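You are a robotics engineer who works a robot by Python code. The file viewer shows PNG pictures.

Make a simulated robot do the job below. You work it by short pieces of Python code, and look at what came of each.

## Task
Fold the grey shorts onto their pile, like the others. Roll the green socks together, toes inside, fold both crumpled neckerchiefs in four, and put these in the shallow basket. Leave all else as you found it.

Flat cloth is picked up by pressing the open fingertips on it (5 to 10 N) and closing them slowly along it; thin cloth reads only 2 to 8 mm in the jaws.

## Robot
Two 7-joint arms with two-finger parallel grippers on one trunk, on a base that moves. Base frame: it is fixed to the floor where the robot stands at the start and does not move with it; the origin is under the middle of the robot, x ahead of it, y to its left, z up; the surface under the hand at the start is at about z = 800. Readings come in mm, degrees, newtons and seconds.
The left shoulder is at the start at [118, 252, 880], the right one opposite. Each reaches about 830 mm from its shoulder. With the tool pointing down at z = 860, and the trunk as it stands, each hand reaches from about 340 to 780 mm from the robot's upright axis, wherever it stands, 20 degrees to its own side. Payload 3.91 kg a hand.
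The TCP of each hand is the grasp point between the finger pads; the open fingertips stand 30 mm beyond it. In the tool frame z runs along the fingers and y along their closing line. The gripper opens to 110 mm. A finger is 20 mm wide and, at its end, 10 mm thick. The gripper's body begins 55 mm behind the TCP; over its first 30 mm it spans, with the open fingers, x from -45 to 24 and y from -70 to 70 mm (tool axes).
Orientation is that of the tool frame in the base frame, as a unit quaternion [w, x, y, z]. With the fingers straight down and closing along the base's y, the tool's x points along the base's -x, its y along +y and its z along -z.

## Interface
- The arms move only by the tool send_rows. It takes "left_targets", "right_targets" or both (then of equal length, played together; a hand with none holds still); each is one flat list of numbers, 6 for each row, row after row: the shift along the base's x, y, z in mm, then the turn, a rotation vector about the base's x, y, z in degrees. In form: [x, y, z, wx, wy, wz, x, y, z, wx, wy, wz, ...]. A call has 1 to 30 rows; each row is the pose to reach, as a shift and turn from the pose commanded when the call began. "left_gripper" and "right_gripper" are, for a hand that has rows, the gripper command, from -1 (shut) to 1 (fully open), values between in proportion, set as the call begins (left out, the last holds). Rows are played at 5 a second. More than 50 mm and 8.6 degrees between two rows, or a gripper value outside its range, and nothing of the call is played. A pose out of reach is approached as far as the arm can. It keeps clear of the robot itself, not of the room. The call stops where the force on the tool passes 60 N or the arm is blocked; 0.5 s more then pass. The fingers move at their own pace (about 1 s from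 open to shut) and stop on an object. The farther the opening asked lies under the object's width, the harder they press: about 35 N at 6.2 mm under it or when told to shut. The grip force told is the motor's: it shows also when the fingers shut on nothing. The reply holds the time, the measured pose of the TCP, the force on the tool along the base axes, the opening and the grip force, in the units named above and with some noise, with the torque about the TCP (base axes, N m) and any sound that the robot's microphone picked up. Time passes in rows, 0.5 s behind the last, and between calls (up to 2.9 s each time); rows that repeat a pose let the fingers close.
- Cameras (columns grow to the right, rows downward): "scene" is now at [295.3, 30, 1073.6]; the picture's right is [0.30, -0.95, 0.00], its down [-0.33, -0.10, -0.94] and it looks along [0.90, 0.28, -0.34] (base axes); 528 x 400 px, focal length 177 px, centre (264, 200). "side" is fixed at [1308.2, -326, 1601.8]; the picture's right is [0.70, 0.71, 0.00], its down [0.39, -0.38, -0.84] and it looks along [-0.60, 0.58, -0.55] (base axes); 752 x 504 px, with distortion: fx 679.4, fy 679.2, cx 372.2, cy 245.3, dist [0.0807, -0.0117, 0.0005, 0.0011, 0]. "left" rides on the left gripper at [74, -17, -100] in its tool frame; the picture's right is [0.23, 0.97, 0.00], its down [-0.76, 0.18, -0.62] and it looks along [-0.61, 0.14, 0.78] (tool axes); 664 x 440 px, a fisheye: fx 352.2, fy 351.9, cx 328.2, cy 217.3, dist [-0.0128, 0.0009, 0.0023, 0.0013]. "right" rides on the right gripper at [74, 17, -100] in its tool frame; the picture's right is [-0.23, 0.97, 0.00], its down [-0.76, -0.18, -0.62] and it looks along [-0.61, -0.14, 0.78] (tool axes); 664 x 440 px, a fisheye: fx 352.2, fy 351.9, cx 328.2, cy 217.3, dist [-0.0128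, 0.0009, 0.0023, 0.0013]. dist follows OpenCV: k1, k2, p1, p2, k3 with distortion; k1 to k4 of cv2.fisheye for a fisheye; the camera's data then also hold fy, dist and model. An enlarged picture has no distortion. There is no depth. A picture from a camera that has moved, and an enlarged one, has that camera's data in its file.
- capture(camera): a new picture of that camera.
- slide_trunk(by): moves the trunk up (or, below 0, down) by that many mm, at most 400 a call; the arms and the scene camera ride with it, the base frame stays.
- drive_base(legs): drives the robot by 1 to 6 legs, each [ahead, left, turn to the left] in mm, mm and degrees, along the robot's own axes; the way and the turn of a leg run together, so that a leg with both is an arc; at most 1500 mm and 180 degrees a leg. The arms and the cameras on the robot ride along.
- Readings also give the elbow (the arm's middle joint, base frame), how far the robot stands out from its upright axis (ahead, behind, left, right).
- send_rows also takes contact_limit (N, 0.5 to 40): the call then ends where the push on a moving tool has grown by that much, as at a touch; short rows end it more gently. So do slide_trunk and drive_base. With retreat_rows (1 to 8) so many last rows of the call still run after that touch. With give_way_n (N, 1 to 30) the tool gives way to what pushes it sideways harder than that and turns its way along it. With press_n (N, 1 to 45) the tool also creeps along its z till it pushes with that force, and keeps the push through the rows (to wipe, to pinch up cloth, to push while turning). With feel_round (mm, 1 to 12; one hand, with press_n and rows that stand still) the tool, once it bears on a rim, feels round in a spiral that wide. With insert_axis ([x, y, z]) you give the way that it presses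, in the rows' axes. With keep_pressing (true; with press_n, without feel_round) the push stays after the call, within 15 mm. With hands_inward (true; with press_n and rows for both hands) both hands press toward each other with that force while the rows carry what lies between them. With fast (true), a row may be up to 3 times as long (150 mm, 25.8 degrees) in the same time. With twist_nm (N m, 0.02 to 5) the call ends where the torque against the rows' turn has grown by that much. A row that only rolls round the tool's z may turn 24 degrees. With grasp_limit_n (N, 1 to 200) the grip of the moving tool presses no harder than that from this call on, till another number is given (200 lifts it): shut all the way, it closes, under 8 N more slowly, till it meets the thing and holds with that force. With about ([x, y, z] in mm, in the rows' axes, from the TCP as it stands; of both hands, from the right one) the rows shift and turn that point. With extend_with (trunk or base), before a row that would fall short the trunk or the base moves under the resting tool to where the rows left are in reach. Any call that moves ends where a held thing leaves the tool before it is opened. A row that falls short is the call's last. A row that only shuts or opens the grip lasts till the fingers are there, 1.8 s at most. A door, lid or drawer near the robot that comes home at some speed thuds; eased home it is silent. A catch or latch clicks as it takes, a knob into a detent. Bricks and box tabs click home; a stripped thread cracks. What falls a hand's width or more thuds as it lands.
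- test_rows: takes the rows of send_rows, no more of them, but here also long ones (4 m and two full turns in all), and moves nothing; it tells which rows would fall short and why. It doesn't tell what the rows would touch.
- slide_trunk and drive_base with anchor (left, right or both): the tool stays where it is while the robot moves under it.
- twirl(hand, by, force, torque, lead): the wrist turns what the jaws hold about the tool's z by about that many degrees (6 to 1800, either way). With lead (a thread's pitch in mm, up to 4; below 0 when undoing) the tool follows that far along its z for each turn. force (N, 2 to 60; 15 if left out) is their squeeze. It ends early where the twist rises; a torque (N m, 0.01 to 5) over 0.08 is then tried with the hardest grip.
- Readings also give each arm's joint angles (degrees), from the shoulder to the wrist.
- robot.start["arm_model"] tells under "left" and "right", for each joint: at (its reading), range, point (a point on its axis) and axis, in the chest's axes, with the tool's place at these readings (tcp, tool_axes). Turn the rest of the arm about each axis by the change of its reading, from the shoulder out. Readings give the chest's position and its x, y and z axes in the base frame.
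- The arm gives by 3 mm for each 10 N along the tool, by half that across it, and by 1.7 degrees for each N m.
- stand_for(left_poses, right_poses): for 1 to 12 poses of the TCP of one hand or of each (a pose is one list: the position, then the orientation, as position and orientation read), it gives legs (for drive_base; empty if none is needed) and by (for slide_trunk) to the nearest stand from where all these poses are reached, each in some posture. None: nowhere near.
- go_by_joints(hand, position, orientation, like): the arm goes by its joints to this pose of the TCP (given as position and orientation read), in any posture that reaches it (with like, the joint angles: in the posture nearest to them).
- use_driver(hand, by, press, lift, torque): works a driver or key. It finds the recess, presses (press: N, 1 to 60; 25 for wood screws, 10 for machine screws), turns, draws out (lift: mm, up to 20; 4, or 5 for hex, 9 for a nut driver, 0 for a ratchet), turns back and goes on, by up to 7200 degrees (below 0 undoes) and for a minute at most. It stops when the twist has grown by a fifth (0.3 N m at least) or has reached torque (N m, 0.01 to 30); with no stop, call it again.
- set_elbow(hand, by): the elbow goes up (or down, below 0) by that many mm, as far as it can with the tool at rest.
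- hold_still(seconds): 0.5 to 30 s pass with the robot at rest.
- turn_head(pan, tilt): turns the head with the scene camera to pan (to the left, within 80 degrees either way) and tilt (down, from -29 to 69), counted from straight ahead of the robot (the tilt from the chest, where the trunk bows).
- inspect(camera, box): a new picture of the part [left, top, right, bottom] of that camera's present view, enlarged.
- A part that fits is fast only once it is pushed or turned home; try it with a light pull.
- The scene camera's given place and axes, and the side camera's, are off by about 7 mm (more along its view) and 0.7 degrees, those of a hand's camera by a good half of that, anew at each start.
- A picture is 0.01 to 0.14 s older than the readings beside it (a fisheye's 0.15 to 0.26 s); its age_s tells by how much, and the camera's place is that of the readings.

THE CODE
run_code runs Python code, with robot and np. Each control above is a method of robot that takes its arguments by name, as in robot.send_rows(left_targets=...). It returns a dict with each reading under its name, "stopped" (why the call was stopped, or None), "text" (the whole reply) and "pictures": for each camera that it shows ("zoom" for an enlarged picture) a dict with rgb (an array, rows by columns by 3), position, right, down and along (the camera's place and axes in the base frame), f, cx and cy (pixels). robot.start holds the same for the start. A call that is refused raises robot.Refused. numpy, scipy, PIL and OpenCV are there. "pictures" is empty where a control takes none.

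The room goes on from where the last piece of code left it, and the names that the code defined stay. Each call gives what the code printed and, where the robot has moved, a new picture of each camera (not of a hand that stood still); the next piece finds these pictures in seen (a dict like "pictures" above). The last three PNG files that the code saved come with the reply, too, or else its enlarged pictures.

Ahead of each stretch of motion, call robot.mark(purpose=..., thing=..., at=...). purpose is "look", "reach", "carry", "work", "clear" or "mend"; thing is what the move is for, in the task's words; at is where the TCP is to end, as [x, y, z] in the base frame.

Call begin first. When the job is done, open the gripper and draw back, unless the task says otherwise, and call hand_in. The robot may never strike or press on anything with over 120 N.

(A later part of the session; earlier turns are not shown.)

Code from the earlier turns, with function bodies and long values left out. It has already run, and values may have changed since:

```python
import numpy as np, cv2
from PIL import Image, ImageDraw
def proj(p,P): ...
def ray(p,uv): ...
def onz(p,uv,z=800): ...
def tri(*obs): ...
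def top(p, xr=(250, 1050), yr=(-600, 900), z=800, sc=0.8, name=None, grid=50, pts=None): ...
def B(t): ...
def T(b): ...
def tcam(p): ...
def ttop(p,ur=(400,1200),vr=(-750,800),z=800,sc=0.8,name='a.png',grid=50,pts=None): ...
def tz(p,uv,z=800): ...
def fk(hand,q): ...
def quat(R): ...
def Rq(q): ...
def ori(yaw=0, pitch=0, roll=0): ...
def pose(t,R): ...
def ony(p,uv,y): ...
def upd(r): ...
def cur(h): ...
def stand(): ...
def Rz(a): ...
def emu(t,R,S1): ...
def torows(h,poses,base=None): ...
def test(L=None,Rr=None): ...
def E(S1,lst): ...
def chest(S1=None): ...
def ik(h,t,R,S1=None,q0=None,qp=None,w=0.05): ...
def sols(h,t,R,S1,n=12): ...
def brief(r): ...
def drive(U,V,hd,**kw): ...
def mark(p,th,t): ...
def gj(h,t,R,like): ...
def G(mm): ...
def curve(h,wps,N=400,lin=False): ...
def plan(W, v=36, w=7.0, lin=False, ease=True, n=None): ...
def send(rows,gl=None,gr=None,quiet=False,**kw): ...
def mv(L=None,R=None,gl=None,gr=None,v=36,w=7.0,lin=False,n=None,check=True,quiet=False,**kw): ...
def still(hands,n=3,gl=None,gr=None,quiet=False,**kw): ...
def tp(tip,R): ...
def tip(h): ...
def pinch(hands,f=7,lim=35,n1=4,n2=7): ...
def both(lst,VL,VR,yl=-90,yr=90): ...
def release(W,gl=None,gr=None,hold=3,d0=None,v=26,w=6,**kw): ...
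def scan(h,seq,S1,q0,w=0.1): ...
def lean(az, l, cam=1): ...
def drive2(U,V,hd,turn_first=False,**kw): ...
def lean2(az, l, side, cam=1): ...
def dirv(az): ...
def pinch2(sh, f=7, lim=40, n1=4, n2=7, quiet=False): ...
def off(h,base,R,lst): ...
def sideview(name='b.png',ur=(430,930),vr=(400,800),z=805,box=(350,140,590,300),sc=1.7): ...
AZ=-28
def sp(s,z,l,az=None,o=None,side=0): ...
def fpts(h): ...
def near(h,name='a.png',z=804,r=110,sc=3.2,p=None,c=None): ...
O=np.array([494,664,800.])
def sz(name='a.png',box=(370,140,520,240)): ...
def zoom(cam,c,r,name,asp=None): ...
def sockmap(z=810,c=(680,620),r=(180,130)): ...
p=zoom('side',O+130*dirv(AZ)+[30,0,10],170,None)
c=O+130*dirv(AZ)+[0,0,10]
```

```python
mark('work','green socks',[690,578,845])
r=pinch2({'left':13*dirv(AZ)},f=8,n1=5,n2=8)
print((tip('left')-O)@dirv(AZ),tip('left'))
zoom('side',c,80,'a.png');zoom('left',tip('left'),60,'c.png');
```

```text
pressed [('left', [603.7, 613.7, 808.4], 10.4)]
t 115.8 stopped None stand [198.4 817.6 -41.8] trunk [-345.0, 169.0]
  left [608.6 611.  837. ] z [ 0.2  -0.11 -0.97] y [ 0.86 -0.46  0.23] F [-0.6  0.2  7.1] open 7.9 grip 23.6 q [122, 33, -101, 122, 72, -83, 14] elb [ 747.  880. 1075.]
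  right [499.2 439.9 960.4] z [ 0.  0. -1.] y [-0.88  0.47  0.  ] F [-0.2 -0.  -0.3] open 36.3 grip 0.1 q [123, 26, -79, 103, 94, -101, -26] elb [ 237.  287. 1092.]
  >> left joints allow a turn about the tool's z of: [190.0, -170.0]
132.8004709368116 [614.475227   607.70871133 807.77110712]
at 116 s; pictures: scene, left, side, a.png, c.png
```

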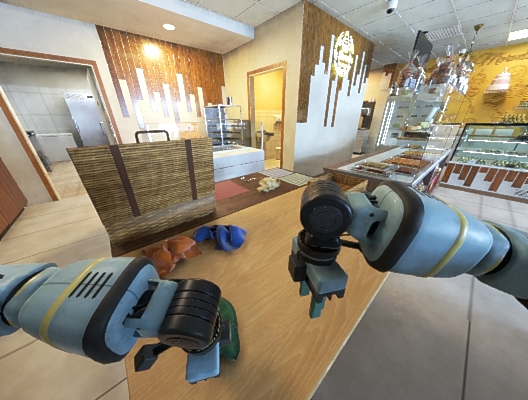

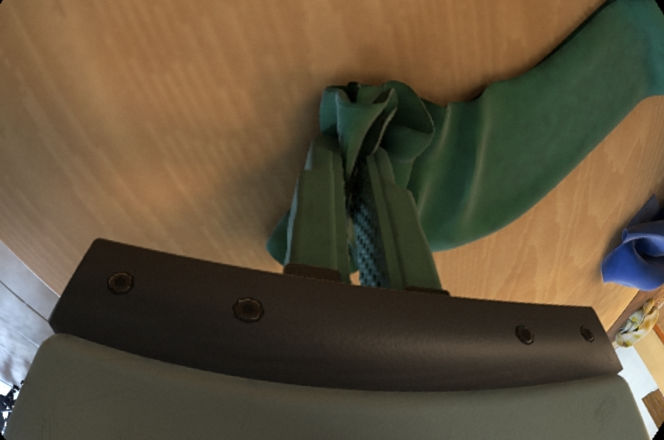

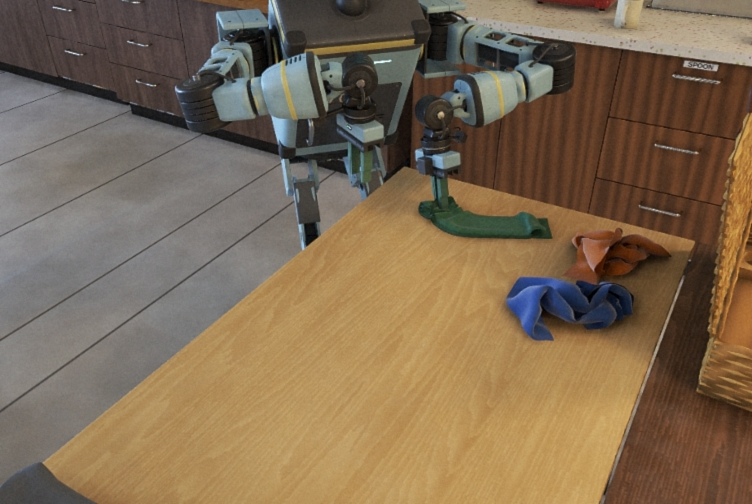

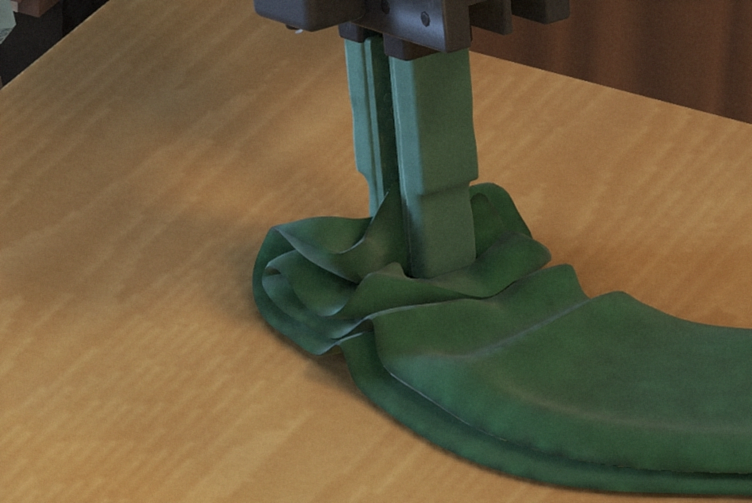

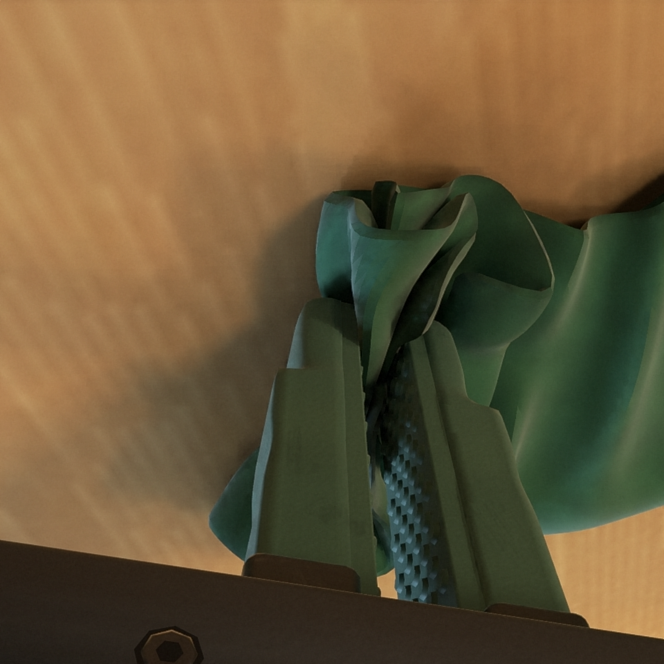

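```python
def fp(u,v,z,az,l): return tp([u,v,800+z],lean(az,l))
r=mv(L=[fp(618,605,40,-26,-2),fp(642,592,72,-18,22),fp(672,582,55,-6,48),fp(684,578,33,0,58)],gl=0,v=16,w=7)
c=np.array([670,585,815.])
zoom('side',c,80,'a.png');zoom('scene',c,80,'b.png');zoom('left',tip('left'),60,'c.png');
```

```text
t 119.1 stopped None stand [198.4 817.6 -41.8] trunk [-345.0, 169.0]
  left [710.7 577.9 845.7] z [-0.85  0.   -0.53] y [ 0.53  0.   -0.85] F [ 0.7 -0.4  0.6] open 7.6 grip 22.3 q [106, 26, -85, 50, 134, -104, -21] elb [ 726.  843. 1003.]
  right [499.6 439.7 960.3] z [ 0.  0. -1.] y [-0.88  0.47  0.  ] F [-0.5  0.1 -0.2] open 36.3 grip 0.0 q [122, 26, -80, 103, 94, -100, -26] elb [ 237.  287. 1094.]
  >> left joints allow a turn about the tool's z of: [150.0, -200.0]
at 119 s; pictures: scene, left, side, a.png, b.png, c.png
```

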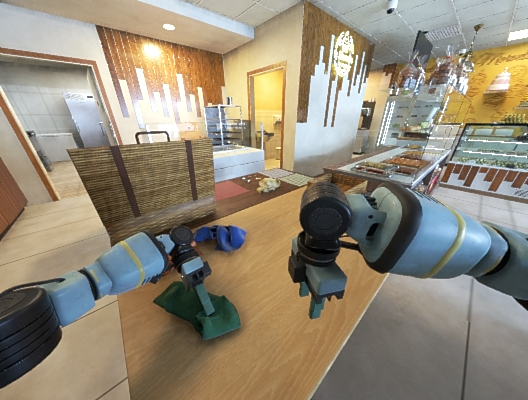

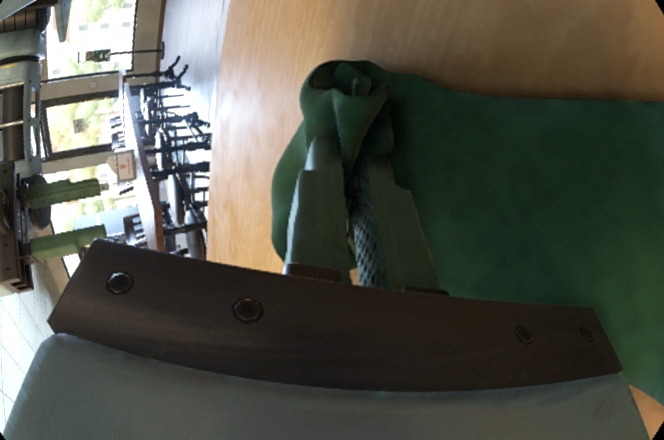

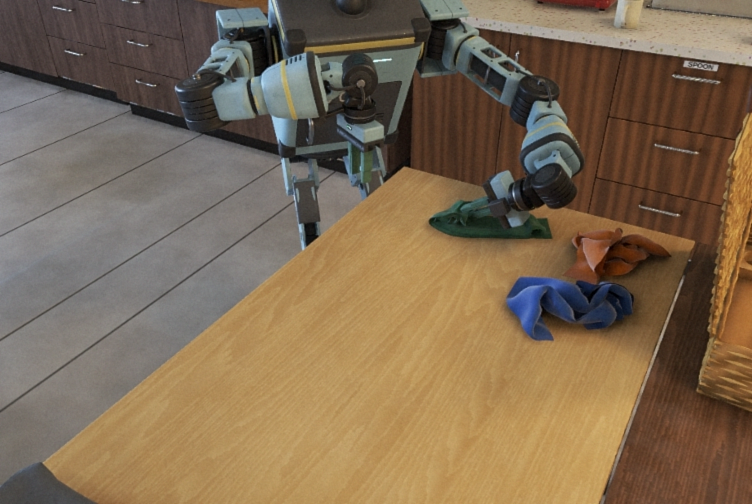

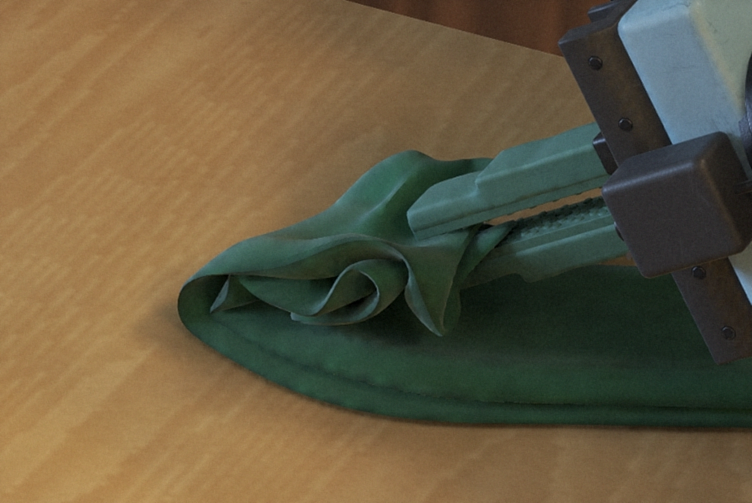

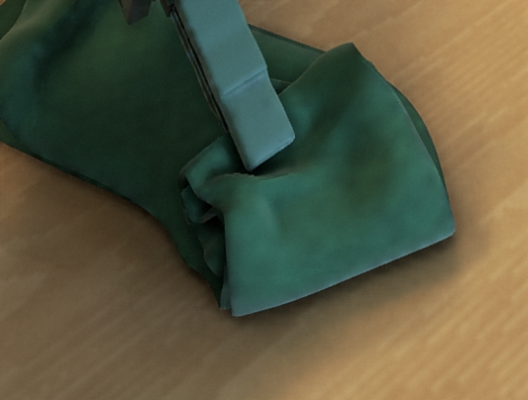

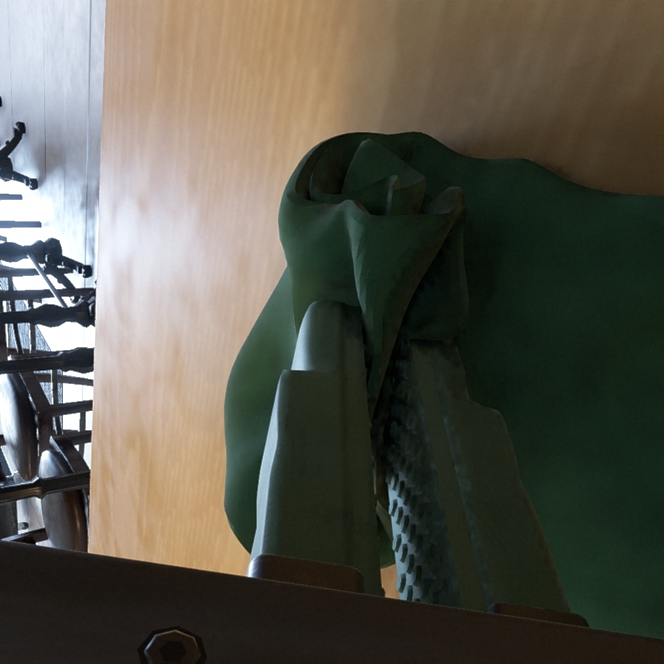

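```python
mark('clear','green socks',[650,590,930])
r=release({'left':[fp(710,578,45,0,56),fp(715,580,75,0,40),fp(660,590,100,0,0)]},gl=21,hold=2,v=22,w=8)
c=np.array([680,585,815.])
zoom('side',c,80,'a.png');zoom('scene',c,80,'c.png');sockmap(z=815,c=(740,600),r=(140,130))
```

```text
t 127.0 stopped None stand [198.4 817.7 -41.8] trunk [-345.0, 169.0]
  left [659.8 590.4 929.6] z [-0. -0. -1.] y [ 1. -0. -0.] F [ 0.1  0.1 -0.1] open 20.5 grip 0.1 q [132, 34, -96, 104, 98, -87, 22] elb [ 745.  887. 1129.]
  right [499.6 439.8 960.3] z [ 0.  0. -1.] y [-0.88  0.47  0.  ] F [-0.5  0.2 -0.2] open 36.3 grip 0.1 q [123, 26, -80, 103, 94, -100, -26] elb [ 237.  287. 1093.]
  >> left joints allow a turn about the tool's z of: [190.0, -150.0]
at 127 s; pictures: scene, left, side, a.png, c.png, b.png
```

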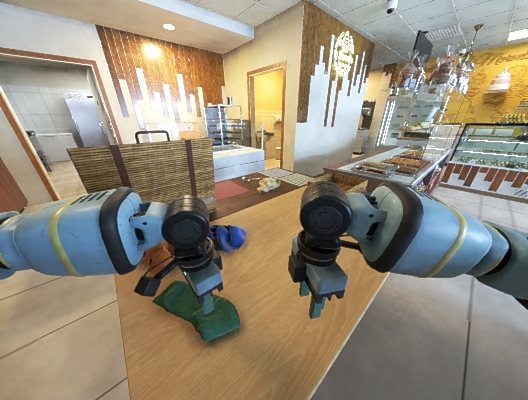

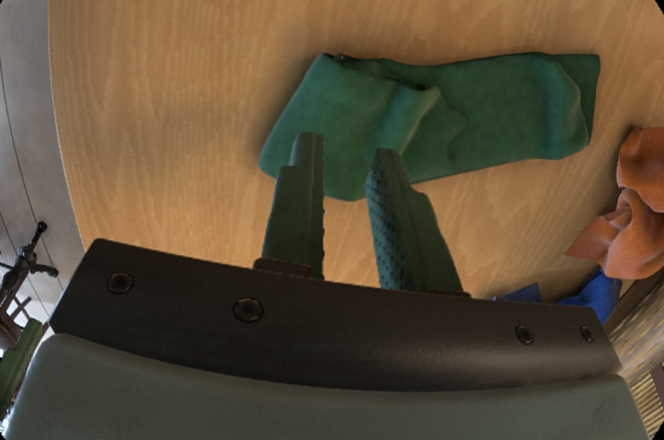

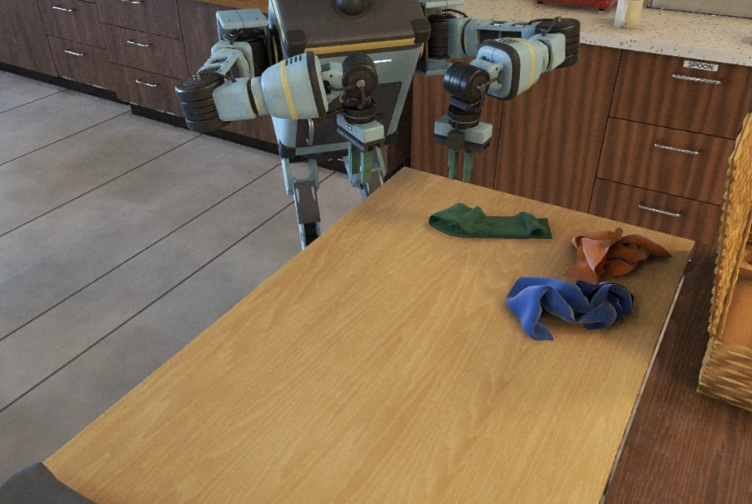

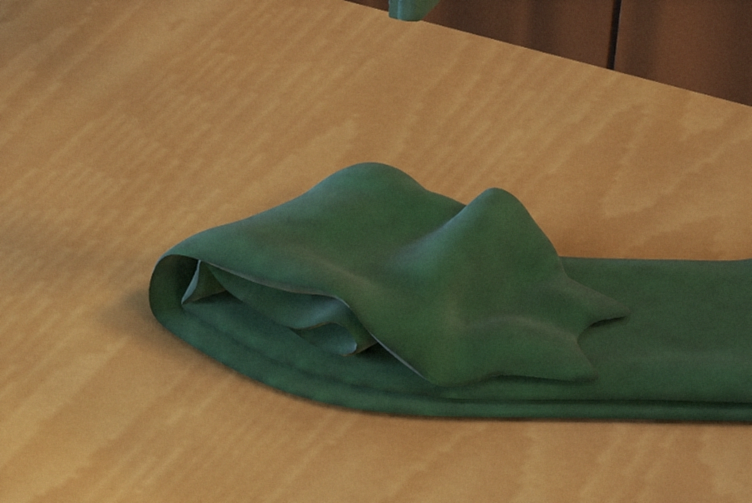

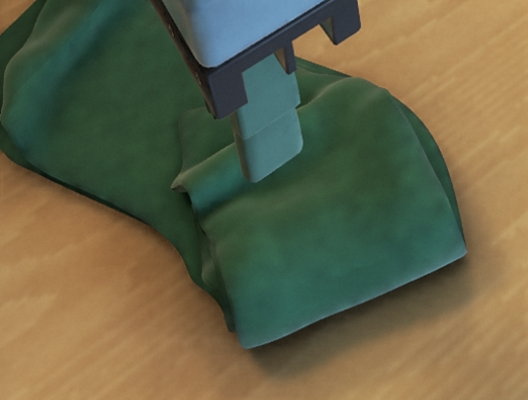

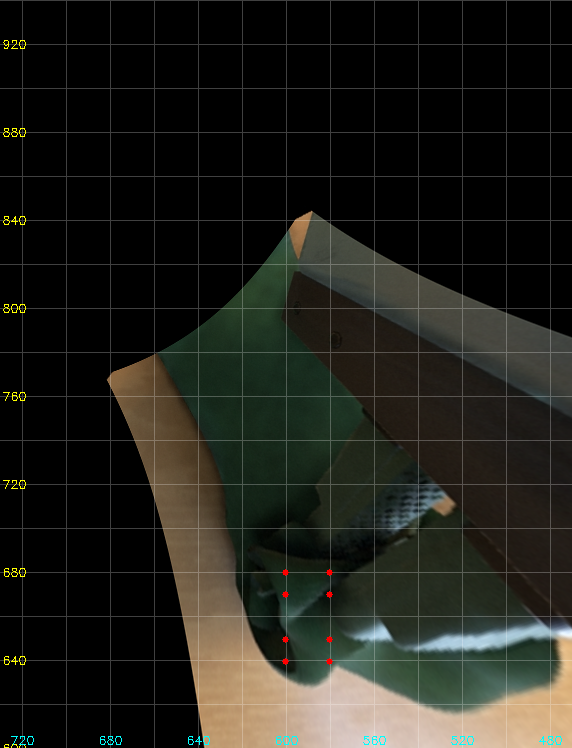

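```python
def cap(cam): return robot.capture(camera=cam)['pictures'][cam]
def sockmap(z=810,c=(680,620),r=(180,130),name='b.png'):
    ttop(cap('left'),name=name,ur=(c[0]-r[0],c[0]+r[0]+60),vr=(c[1]-r[1],c[1]+r[1]),z=z,sc=2.2,grid=20,pts=fpts('left'))
sockmap(z=812,c=(720,590),r=(130,130))
zs=zoom('side',np.array([680,560,815.]),50,'a.png')
z=robot.inspect(camera='left',box=[300,30,490,220])['pictures']['zoom'];im=np.clip((z['rgb']/255.)**0.7*255,0,255).astype(np.uint8);Image.fromarray(im).save('c.png')
```

```text
at 127 s; pictures: b.png, a.png, c.png
```

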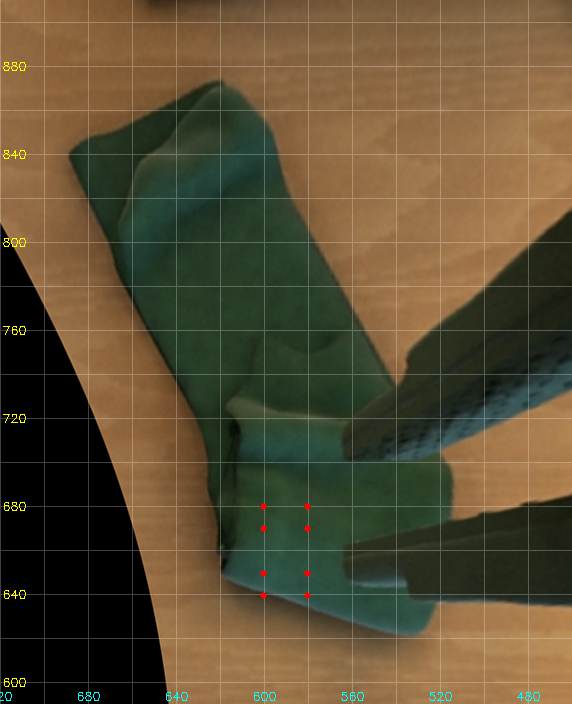

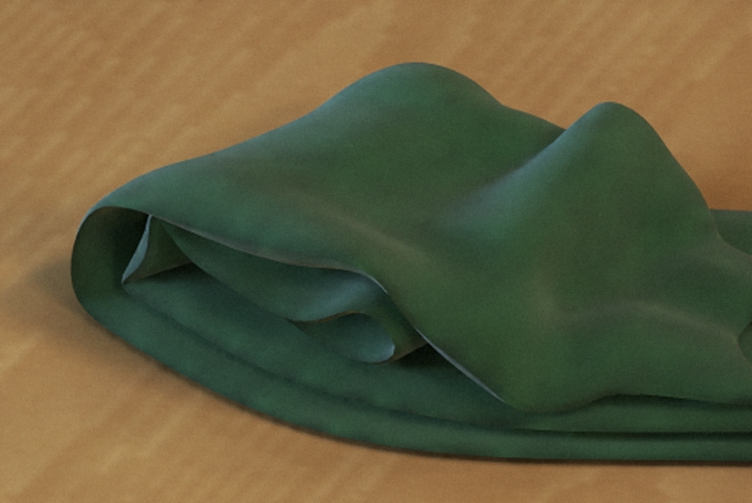

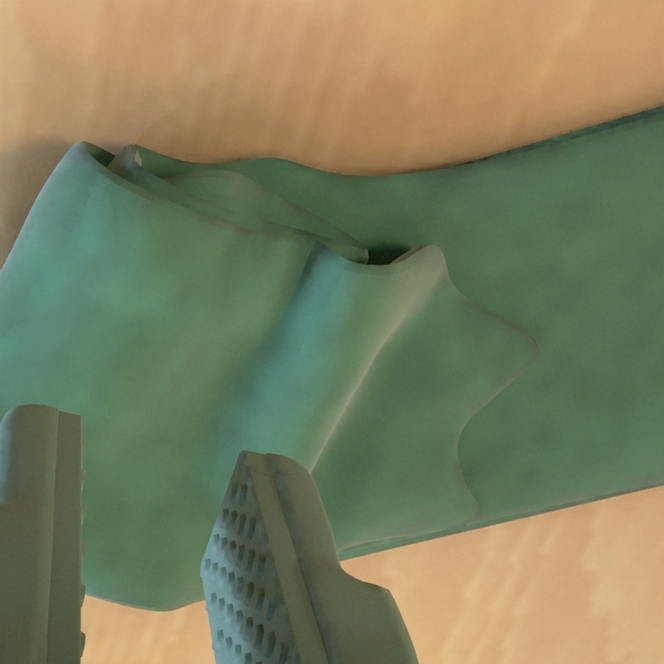

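```python
mark('mend','green socks',[704,578,845])
r=mv(L=[fp(700,580,55,-3,0),fp(704,578,16,-3,0)],gl=48,v=20)
r=still(['left'],n=6,gl=0,grasp_limit_n=40)
c=np.array([690,580,815.])
zoom('side',c,70,'a.png');zoom('left',tip('left'),60,'c.png');
```

```text
t 128.8 stopped None stand [198.4 817.6 -41.8] trunk [-345.0, 169.0]
  left [704.1 577.6 846.8] z [-0.01  0.   -1.  ] y [ 1.   -0.05 -0.01] F [-0.   0.2  0.7] open 47.5 grip 0.3 q [123, 33, -100, 95, 92, -81, 10] elb [ 747.  879. 1086.]
  right [499.5 439.7 960.2] z [ 0.  0. -1.] y [-0.88  0.47  0.  ] F [-0.5  0.  -0.2] open 36.3 grip 0.1 q [122, 26, -80, 103, 94, -100, -26] elb [ 237.  287. 1093.]
  >> left joints allow a turn about the tool's z of: [180.0, -160.0]
t 134.9 stopped None stand [198.4 817.6 -41.8] trunk [-345.0, 169.0]
  left [704.  578.  846.8] z [-0.  0. -1.] y [ 1.   -0.05 -0.  ] F [-0.5  0.   0.5] open 6.3 grip 6.2 q [123, 33, -100, 95, 91, -81, 11] elb [ 747.  879. 1086.]
  right [499.5 439.7 960.2] z [ 0.  0. -1.] y [-0.88  0.47  0.  ] F [-0.5 -0.1  0. ] open 36.3 grip 0.1 q [122, 26, -80, 103, 94, -100, -26] elb [ 237.  287. 1093.]
  >> left joints allow a turn about the tool's z of: [180.0, -160.0]
at 135 s; pictures: scene, left, side, a.png, c.png
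```

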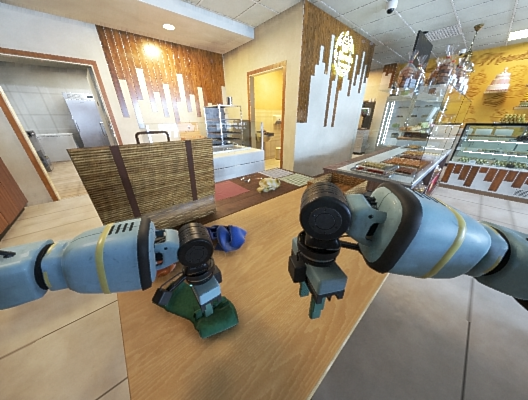

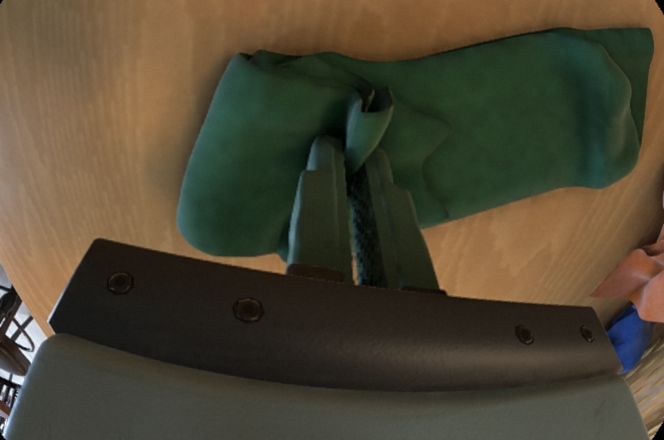

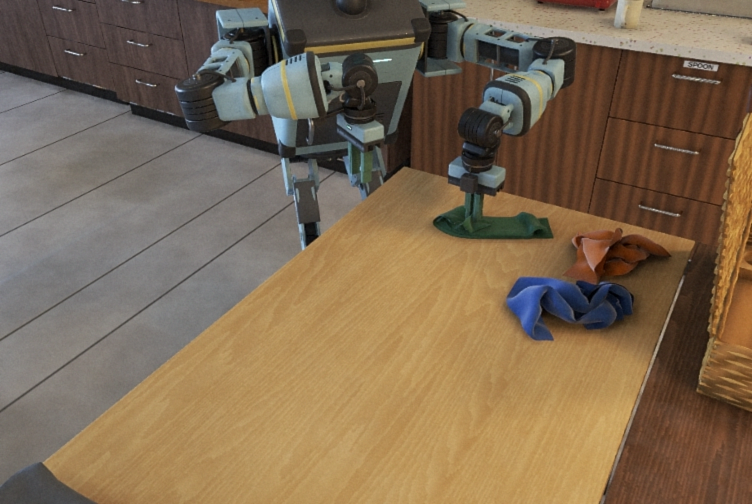

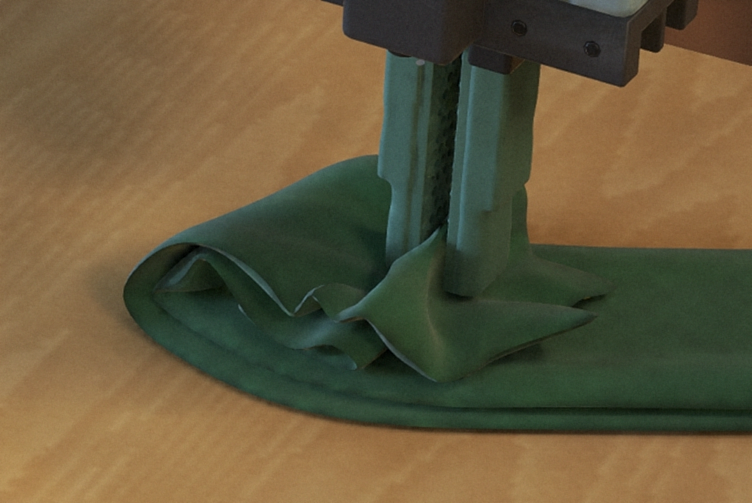

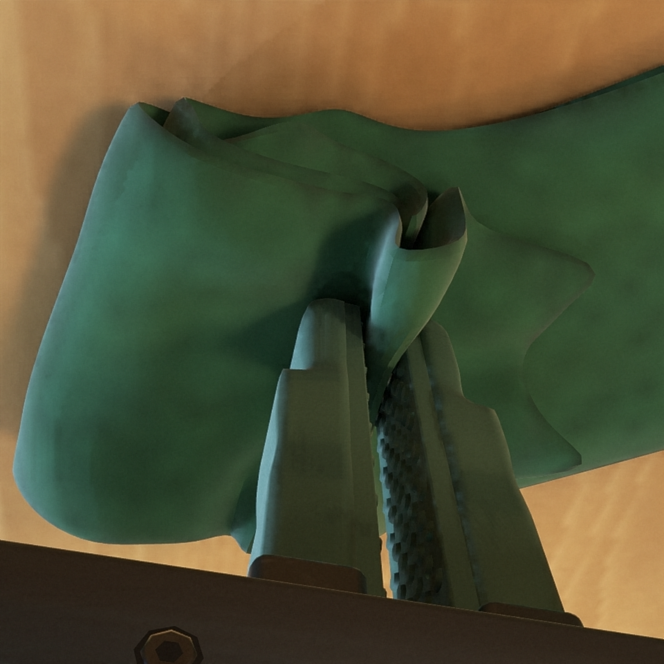

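```python
r=mv(L=[fp(696,578,40,-2,5),fp(660,582,62,0,42)],gl=0,v=14,w=7)
c=np.array([680,580,830.])
zoom('side',c,70,'a.png');zoom('left',tip('left'),60,'c.png');
```

```text
t 137.2 stopped None stand [198.4 817.6 -41.8] trunk [-345.0, 169.0]
  left [680.  581.2 884.3] z [-0.67  0.   -0.75] y [ 0.75 -0.   -0.67] F [ 0.6 -0.5  0.2] open 5.9 grip 5.1 q [114, 34, -88, 76, 126, -92, -7] elb [ 746.  883. 1046.]
  right [499.6 439.6 960.3] z [ 0.  0. -1.] y [-0.88  0.47  0.  ] F [-0.1 -0.1  0. ] open 36.3 grip 0.0 q [122, 26, -80, 103, 94, -100, -26] elb [ 238.  288. 1094.]
  >> left joints allow a turn about the tool's z of: [170.0, -200.0]
at 137 s; pictures: scene, left, side, a.png, c.png
```

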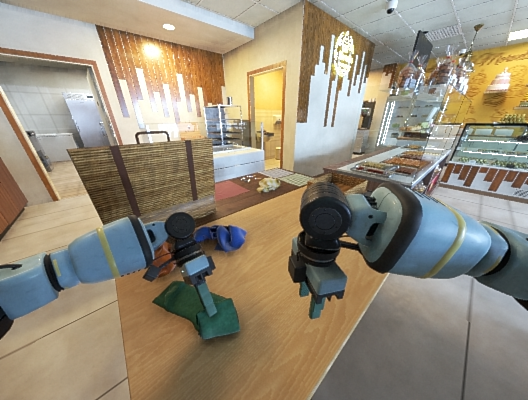

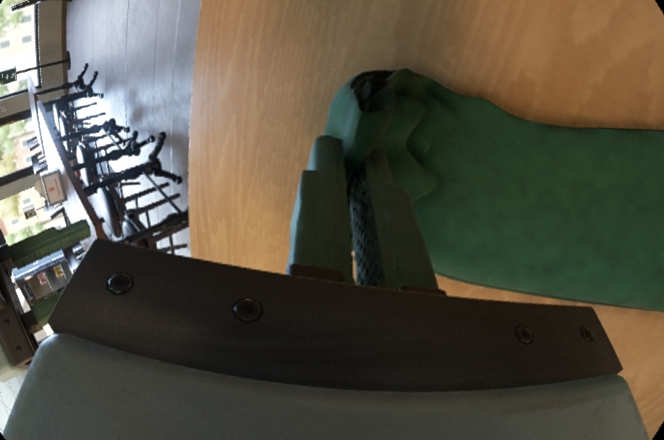

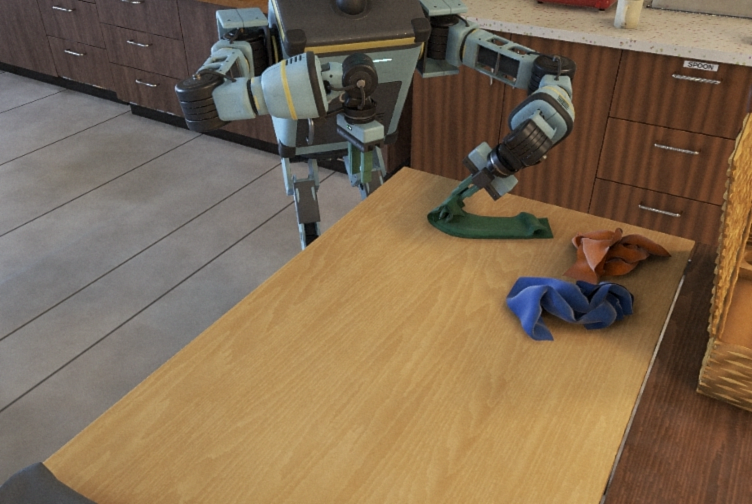

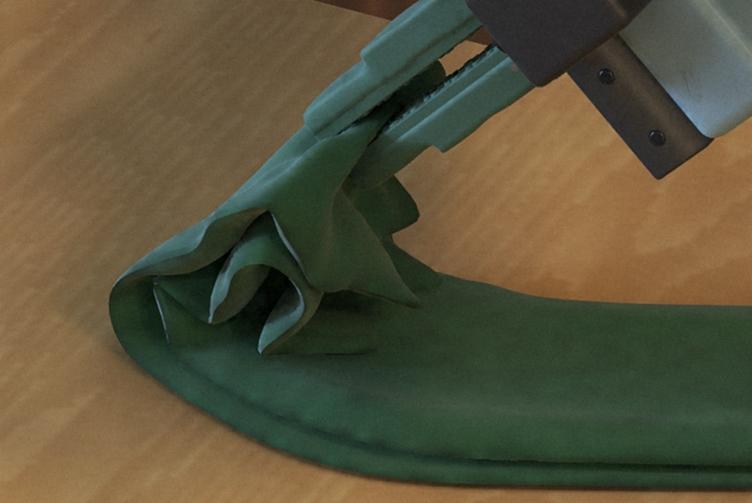

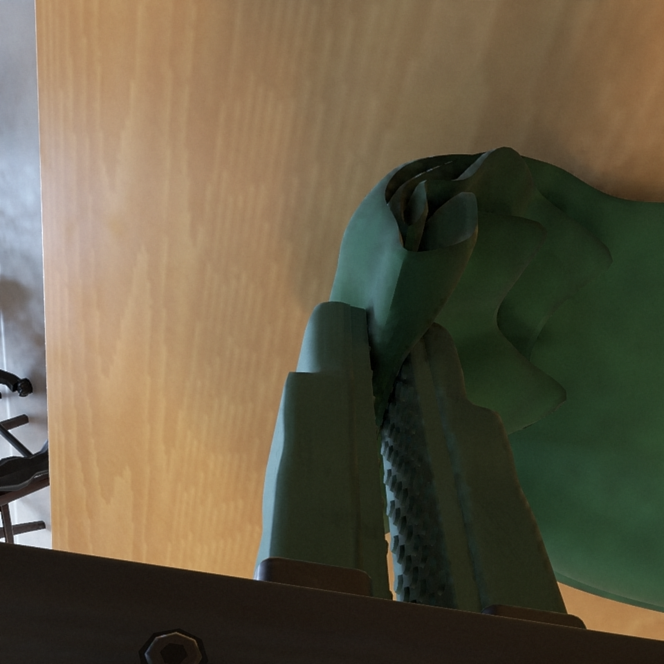

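```python
mark('work','green socks',[705,580,846])
r=mv(L=[fp(640,584,60,-2,60),fp(640,584,41,-2,61),fp(660,581,34,0,60),fp(682,580,31,4,58)],v=11,w=7)
c=np.array([675,580,820.])
zoom('side',c,70,'a.png');zoom('scene',c,80,'b.png');zoom('left',tip('left'),60,'c.png');
```

```text
t 139.7 stopped None stand [198.4 817.6 -41.8] trunk [-345.0, 169.0]
  left [707.5 581.8 846.5] z [-0.85 -0.06 -0.53] y [ 0.53  0.04 -0.85] F [ 0.7 -0.4  0.7] open 5.9 grip 4.5 q [106, 30, -85, 57, 136, -99, -17] elb [ 734.  865. 1003.]
  right [499.6 439.8 960.2] z [ 0.  0. -1.] y [-0.88  0.47  0.  ] F [-0.3  0.1  0. ] open 36.3 grip 0.1 q [122, 26, -80, 103, 94, -100, -26] elb [ 238.  287. 1093.]
  >> left joints allow a turn about the tool's z of: [160.0, -200.0]
at 140 s; pictures: scene, left, side, a.png, b.png, c.png
```

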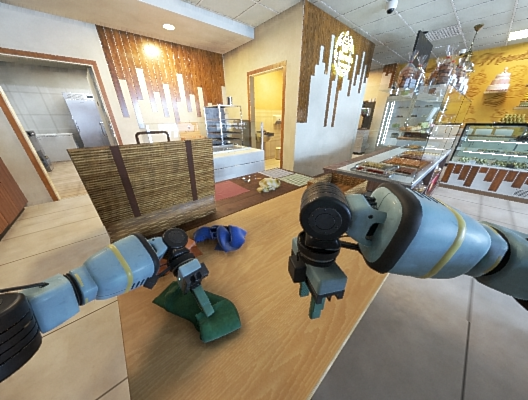

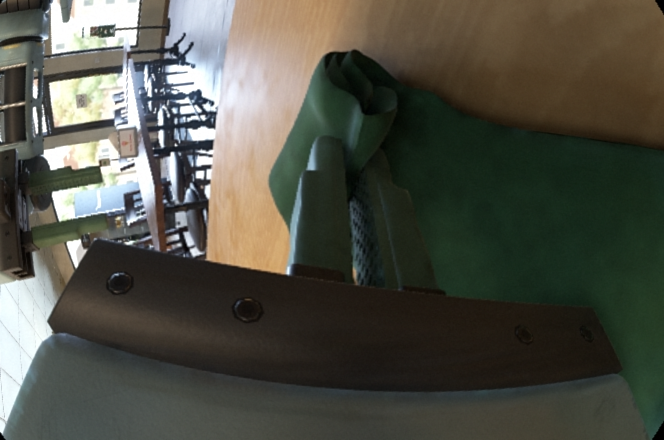

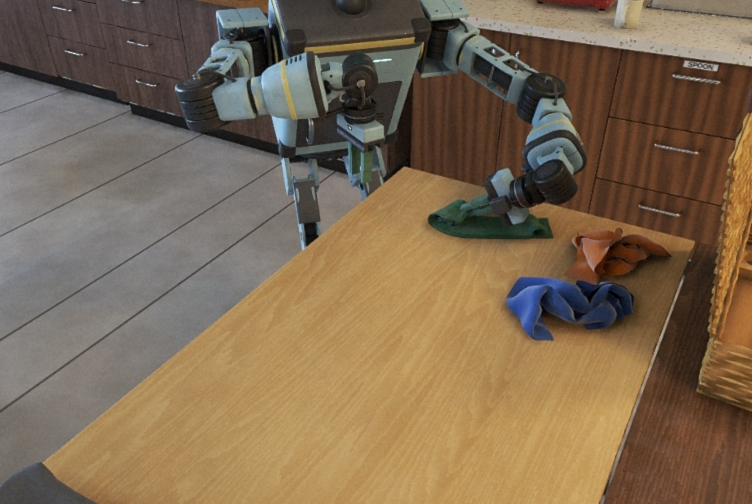

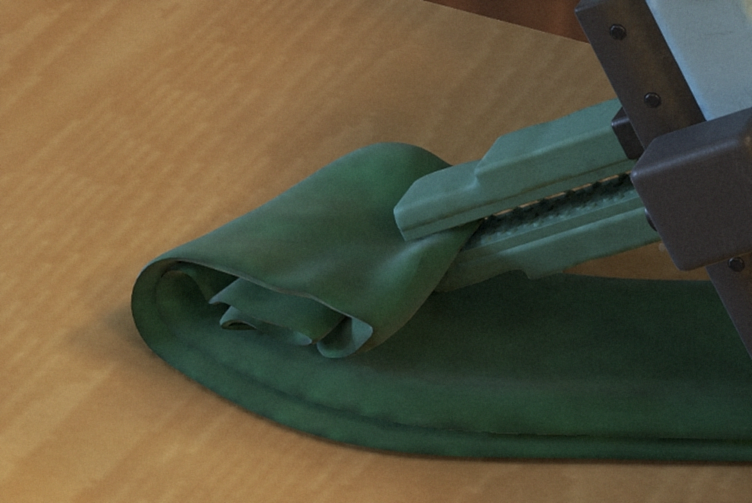

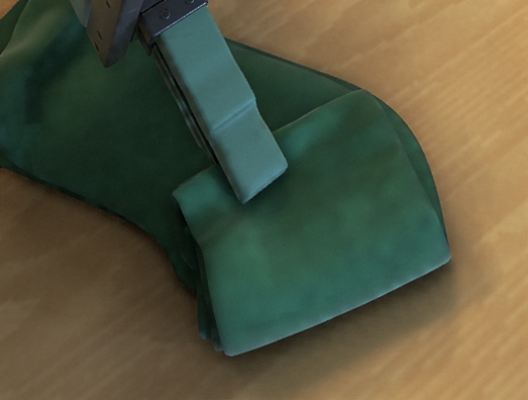

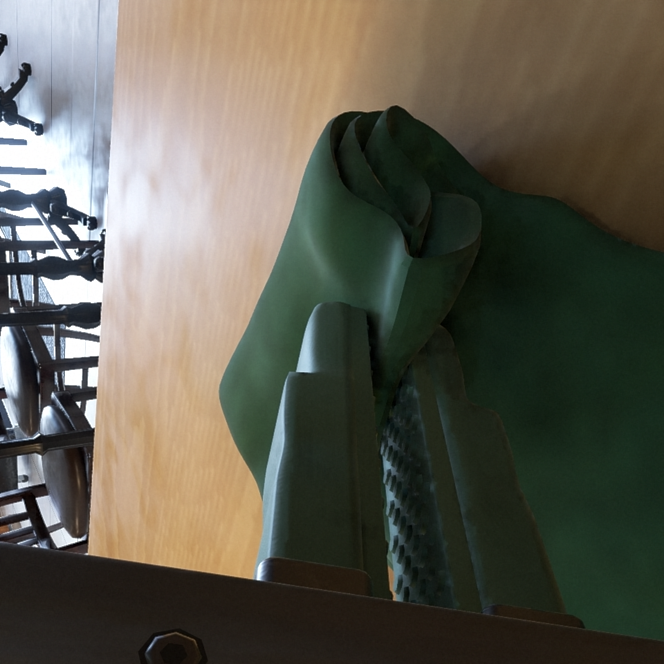

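```python
mark('clear','green socks',[650,590,930])
r=release({'left':[fp(708,582,37,4,58),fp(724,583,58,4,48),fp(660,585,100,-5,-5)]},gl=21,hold=2,v=20,w=8)
c=np.array([675,580,815.])
zoom('side',c,70,'a.png');zoom('scene',c,80,'c.png');sockmap(z=815,c=(720,590),r=(130,130))
```

```text
t 143.1 stopped None stand [198.4 817.6 -41.8] trunk [-345.0, 169.0]
  left [657.8 586.  929.6] z [ 0.08 -0.01 -1.  ] y [ 0.99 -0.09  0.08] F [ 0.1  0.3 -0.3] open 21.1 grip 0.0 q [133, 33, -98, 106, 95, -87, 19] elb [ 742.  879. 1136.]
  right [499.6 439.7 960.2] z [ 0.  0. -1.] y [-0.88  0.47  0.  ] F [-0.3  0.2 -0.1] open 36.3 grip 0.1 q [123, 26, -80, 103, 94, -100, -26] elb [ 238.  287. 1093.]
  >> left joints allow a turn about the tool's z of: [190.0, -150.0]
at 143 s; pictures: scene, left, side, a.png, c.png, b.png
```

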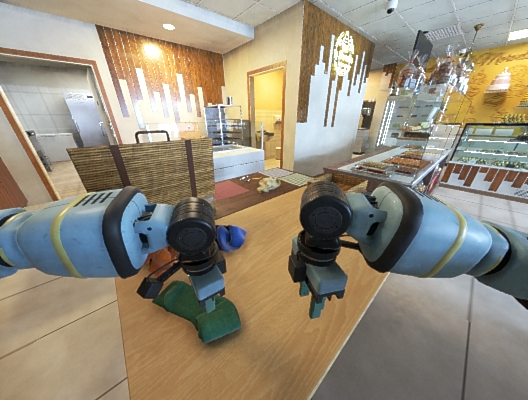

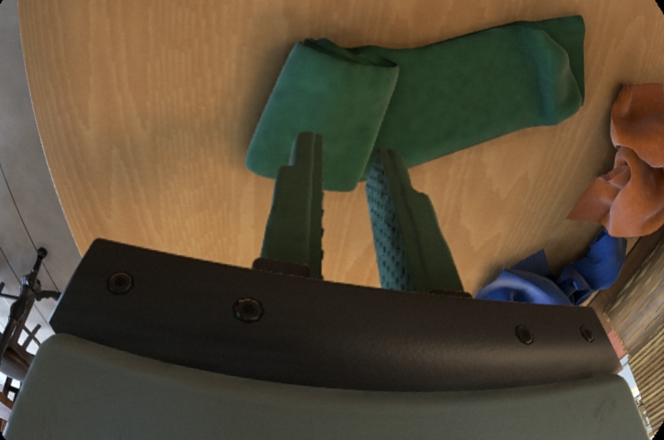

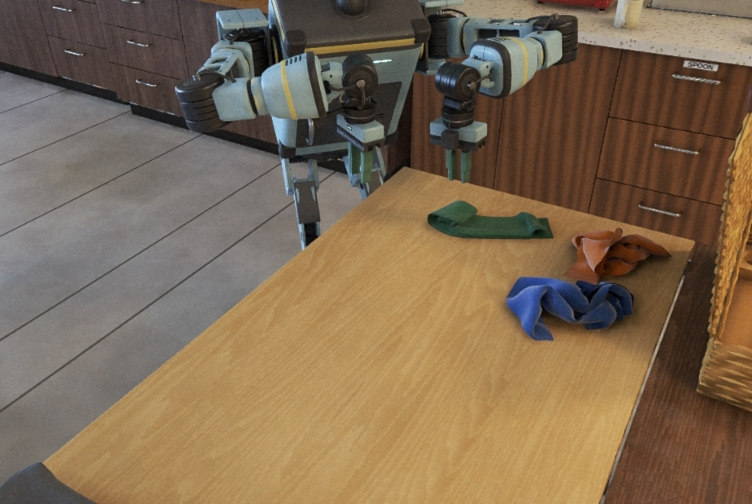

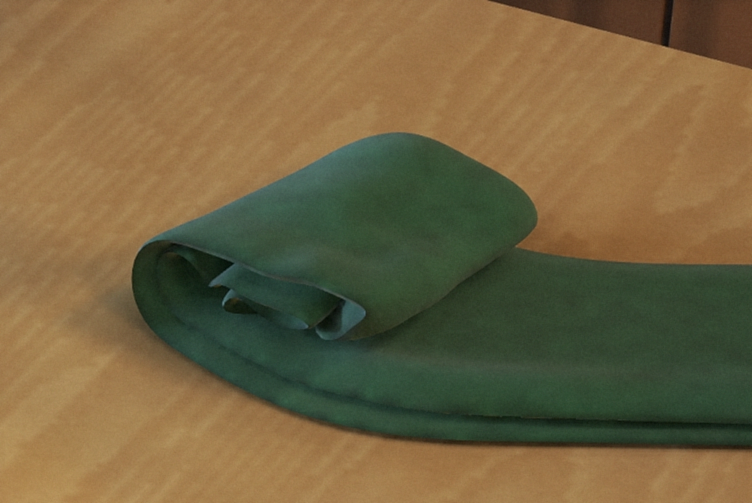

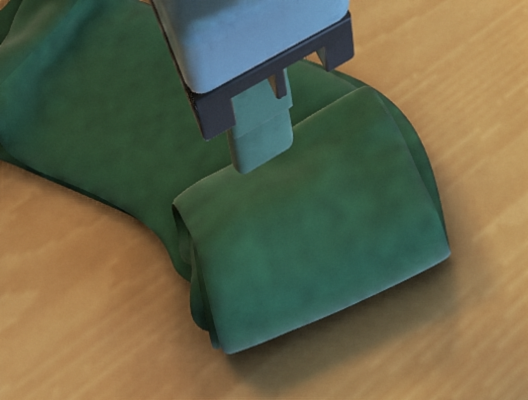

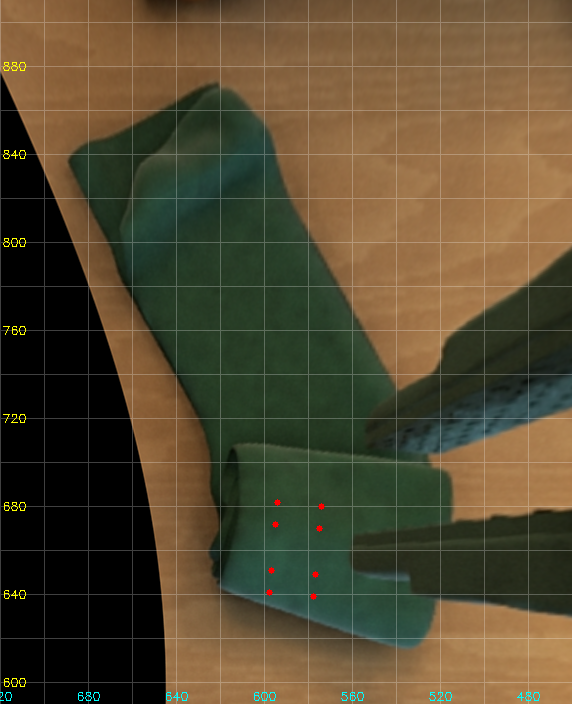

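```python
mark('reach','green socks',[645,574,838])
r=mv(L=[fp(645,574,55,-12,-13),fp(651,573,17,-12,-15)],gl=52,v=20,quiet=True)
mark('work','green socks',[755,590,852])
r=pinch2({'left':17*dirv(-12)},f=7,n1=5,n2=8)
print(tip('left'))
c=np.array([675,580,815.])
zoom('side',c,70,'a.png');zoom('left',tip('left'),60,'c.png');
```

```text
pressed [('left', [650.8, 572.4, 811.4], 6.5)]
t 148.3 stopped None stand [198.4 817.6 -41.8] trunk [-345.0, 169.0]
  left [660.1 570.1 837.3] z [ 0.26 -0.05 -0.96] y [ 0.94 -0.2   0.27] F [ 1.5 -0.3  6.8] open 11.2 grip 32.8 q [126, 28, -107, 107, 76, -81, 22] elb [ 738.  849. 1099.]
  right [499.5 439.8 960.3] z [ 0.  0. -1.] y [-0.88  0.47  0.  ] F [-0.2  0.1 -0.1] open 36.3 grip 0.0 q [122, 26, -80, 103, 94, -100, -26] elb [ 238.  287. 1093.]
  >> left joints allow a turn about the tool's z of: [190.0, -170.0]
[667.93629468 568.5122681  808.37305064]
at 149 s; pictures: scene, left, side, a.png, c.png
```

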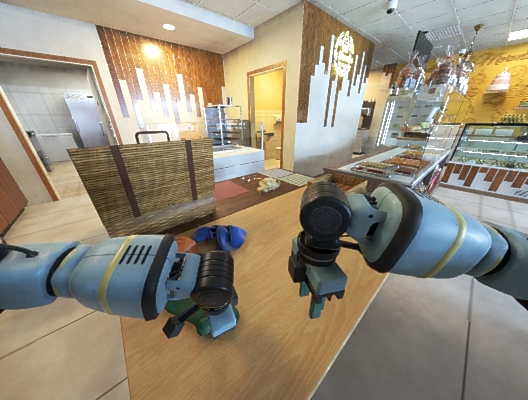

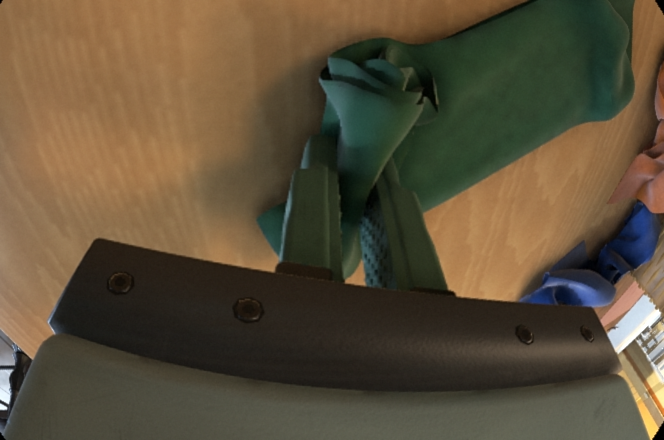

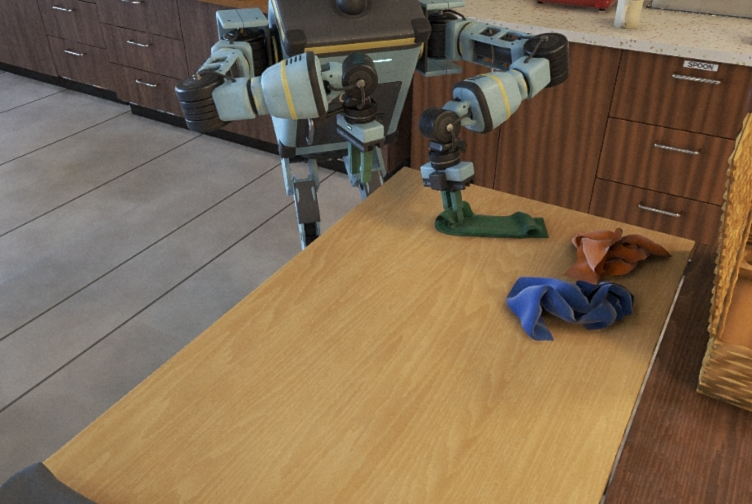

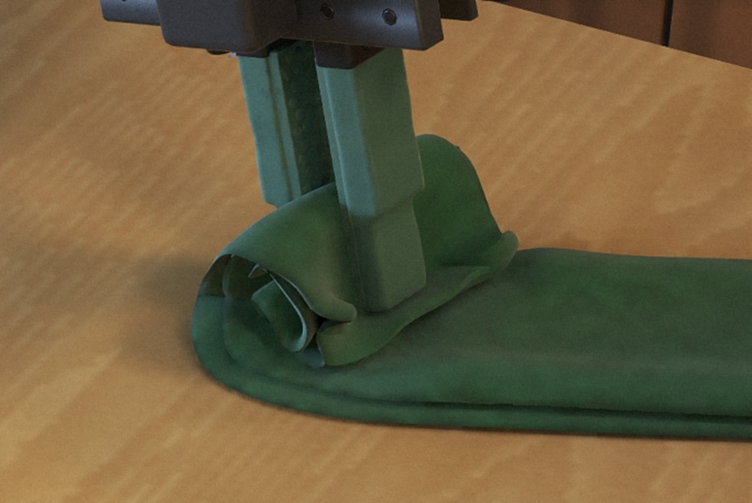

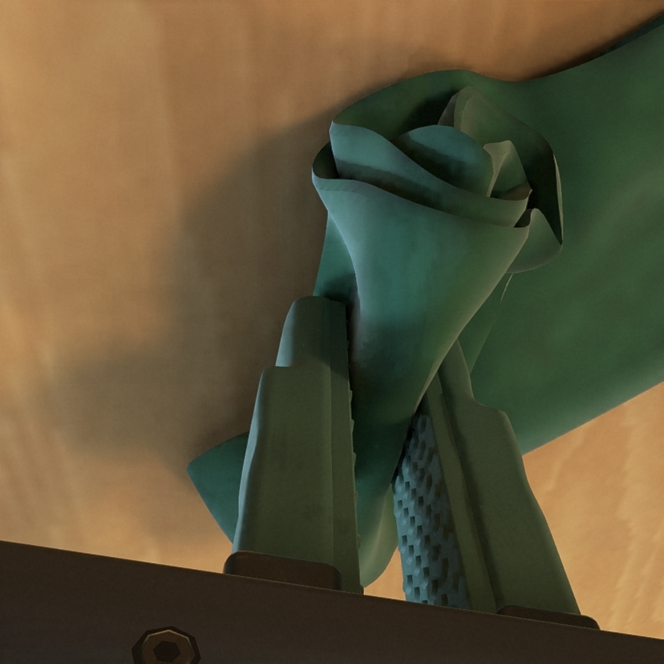

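```python
r=mv(L=[fp(670,568,32,-6,-3),fp(688,569,52,8,25),fp(708,574,45,19,48),fp(720,579,36,24,59)],gl=0,v=13,w=7)
c=np.array([715,580,820.])
zoom('side',c,70,'a.png');zoom('scene',c,80,'b.png');zoom('left',tip('left'),60,'c.png');
```

```text
t 154.3 stopped None stand [198.4 817.7 -41.8] trunk [-345.0, 169.0]
  left [743.2 590.  848.1] z [-0.78 -0.35 -0.51] y [ 0.47  0.21 -0.86] F [ 0.9 -0.6  0.7] open 10.9 grip 31.8 q [102, 39, -80, 64, 138, -85, -7] elb [743. 923. 997.]
  right [499.6 439.7 960.3] z [ 0.  0. -1.] y [-0.88  0.47  0.  ] F [-0.2  0.1 -0.2] open 36.3 grip 0.1 q [122, 26, -80, 103, 94, -100, -26] elb [ 237.  287. 1094.]
  >> left joints allow a turn about the tool's z of: [170.0, -190.0]
at 155 s; pictures: scene, left, side, a.png, b.png, c.png
```

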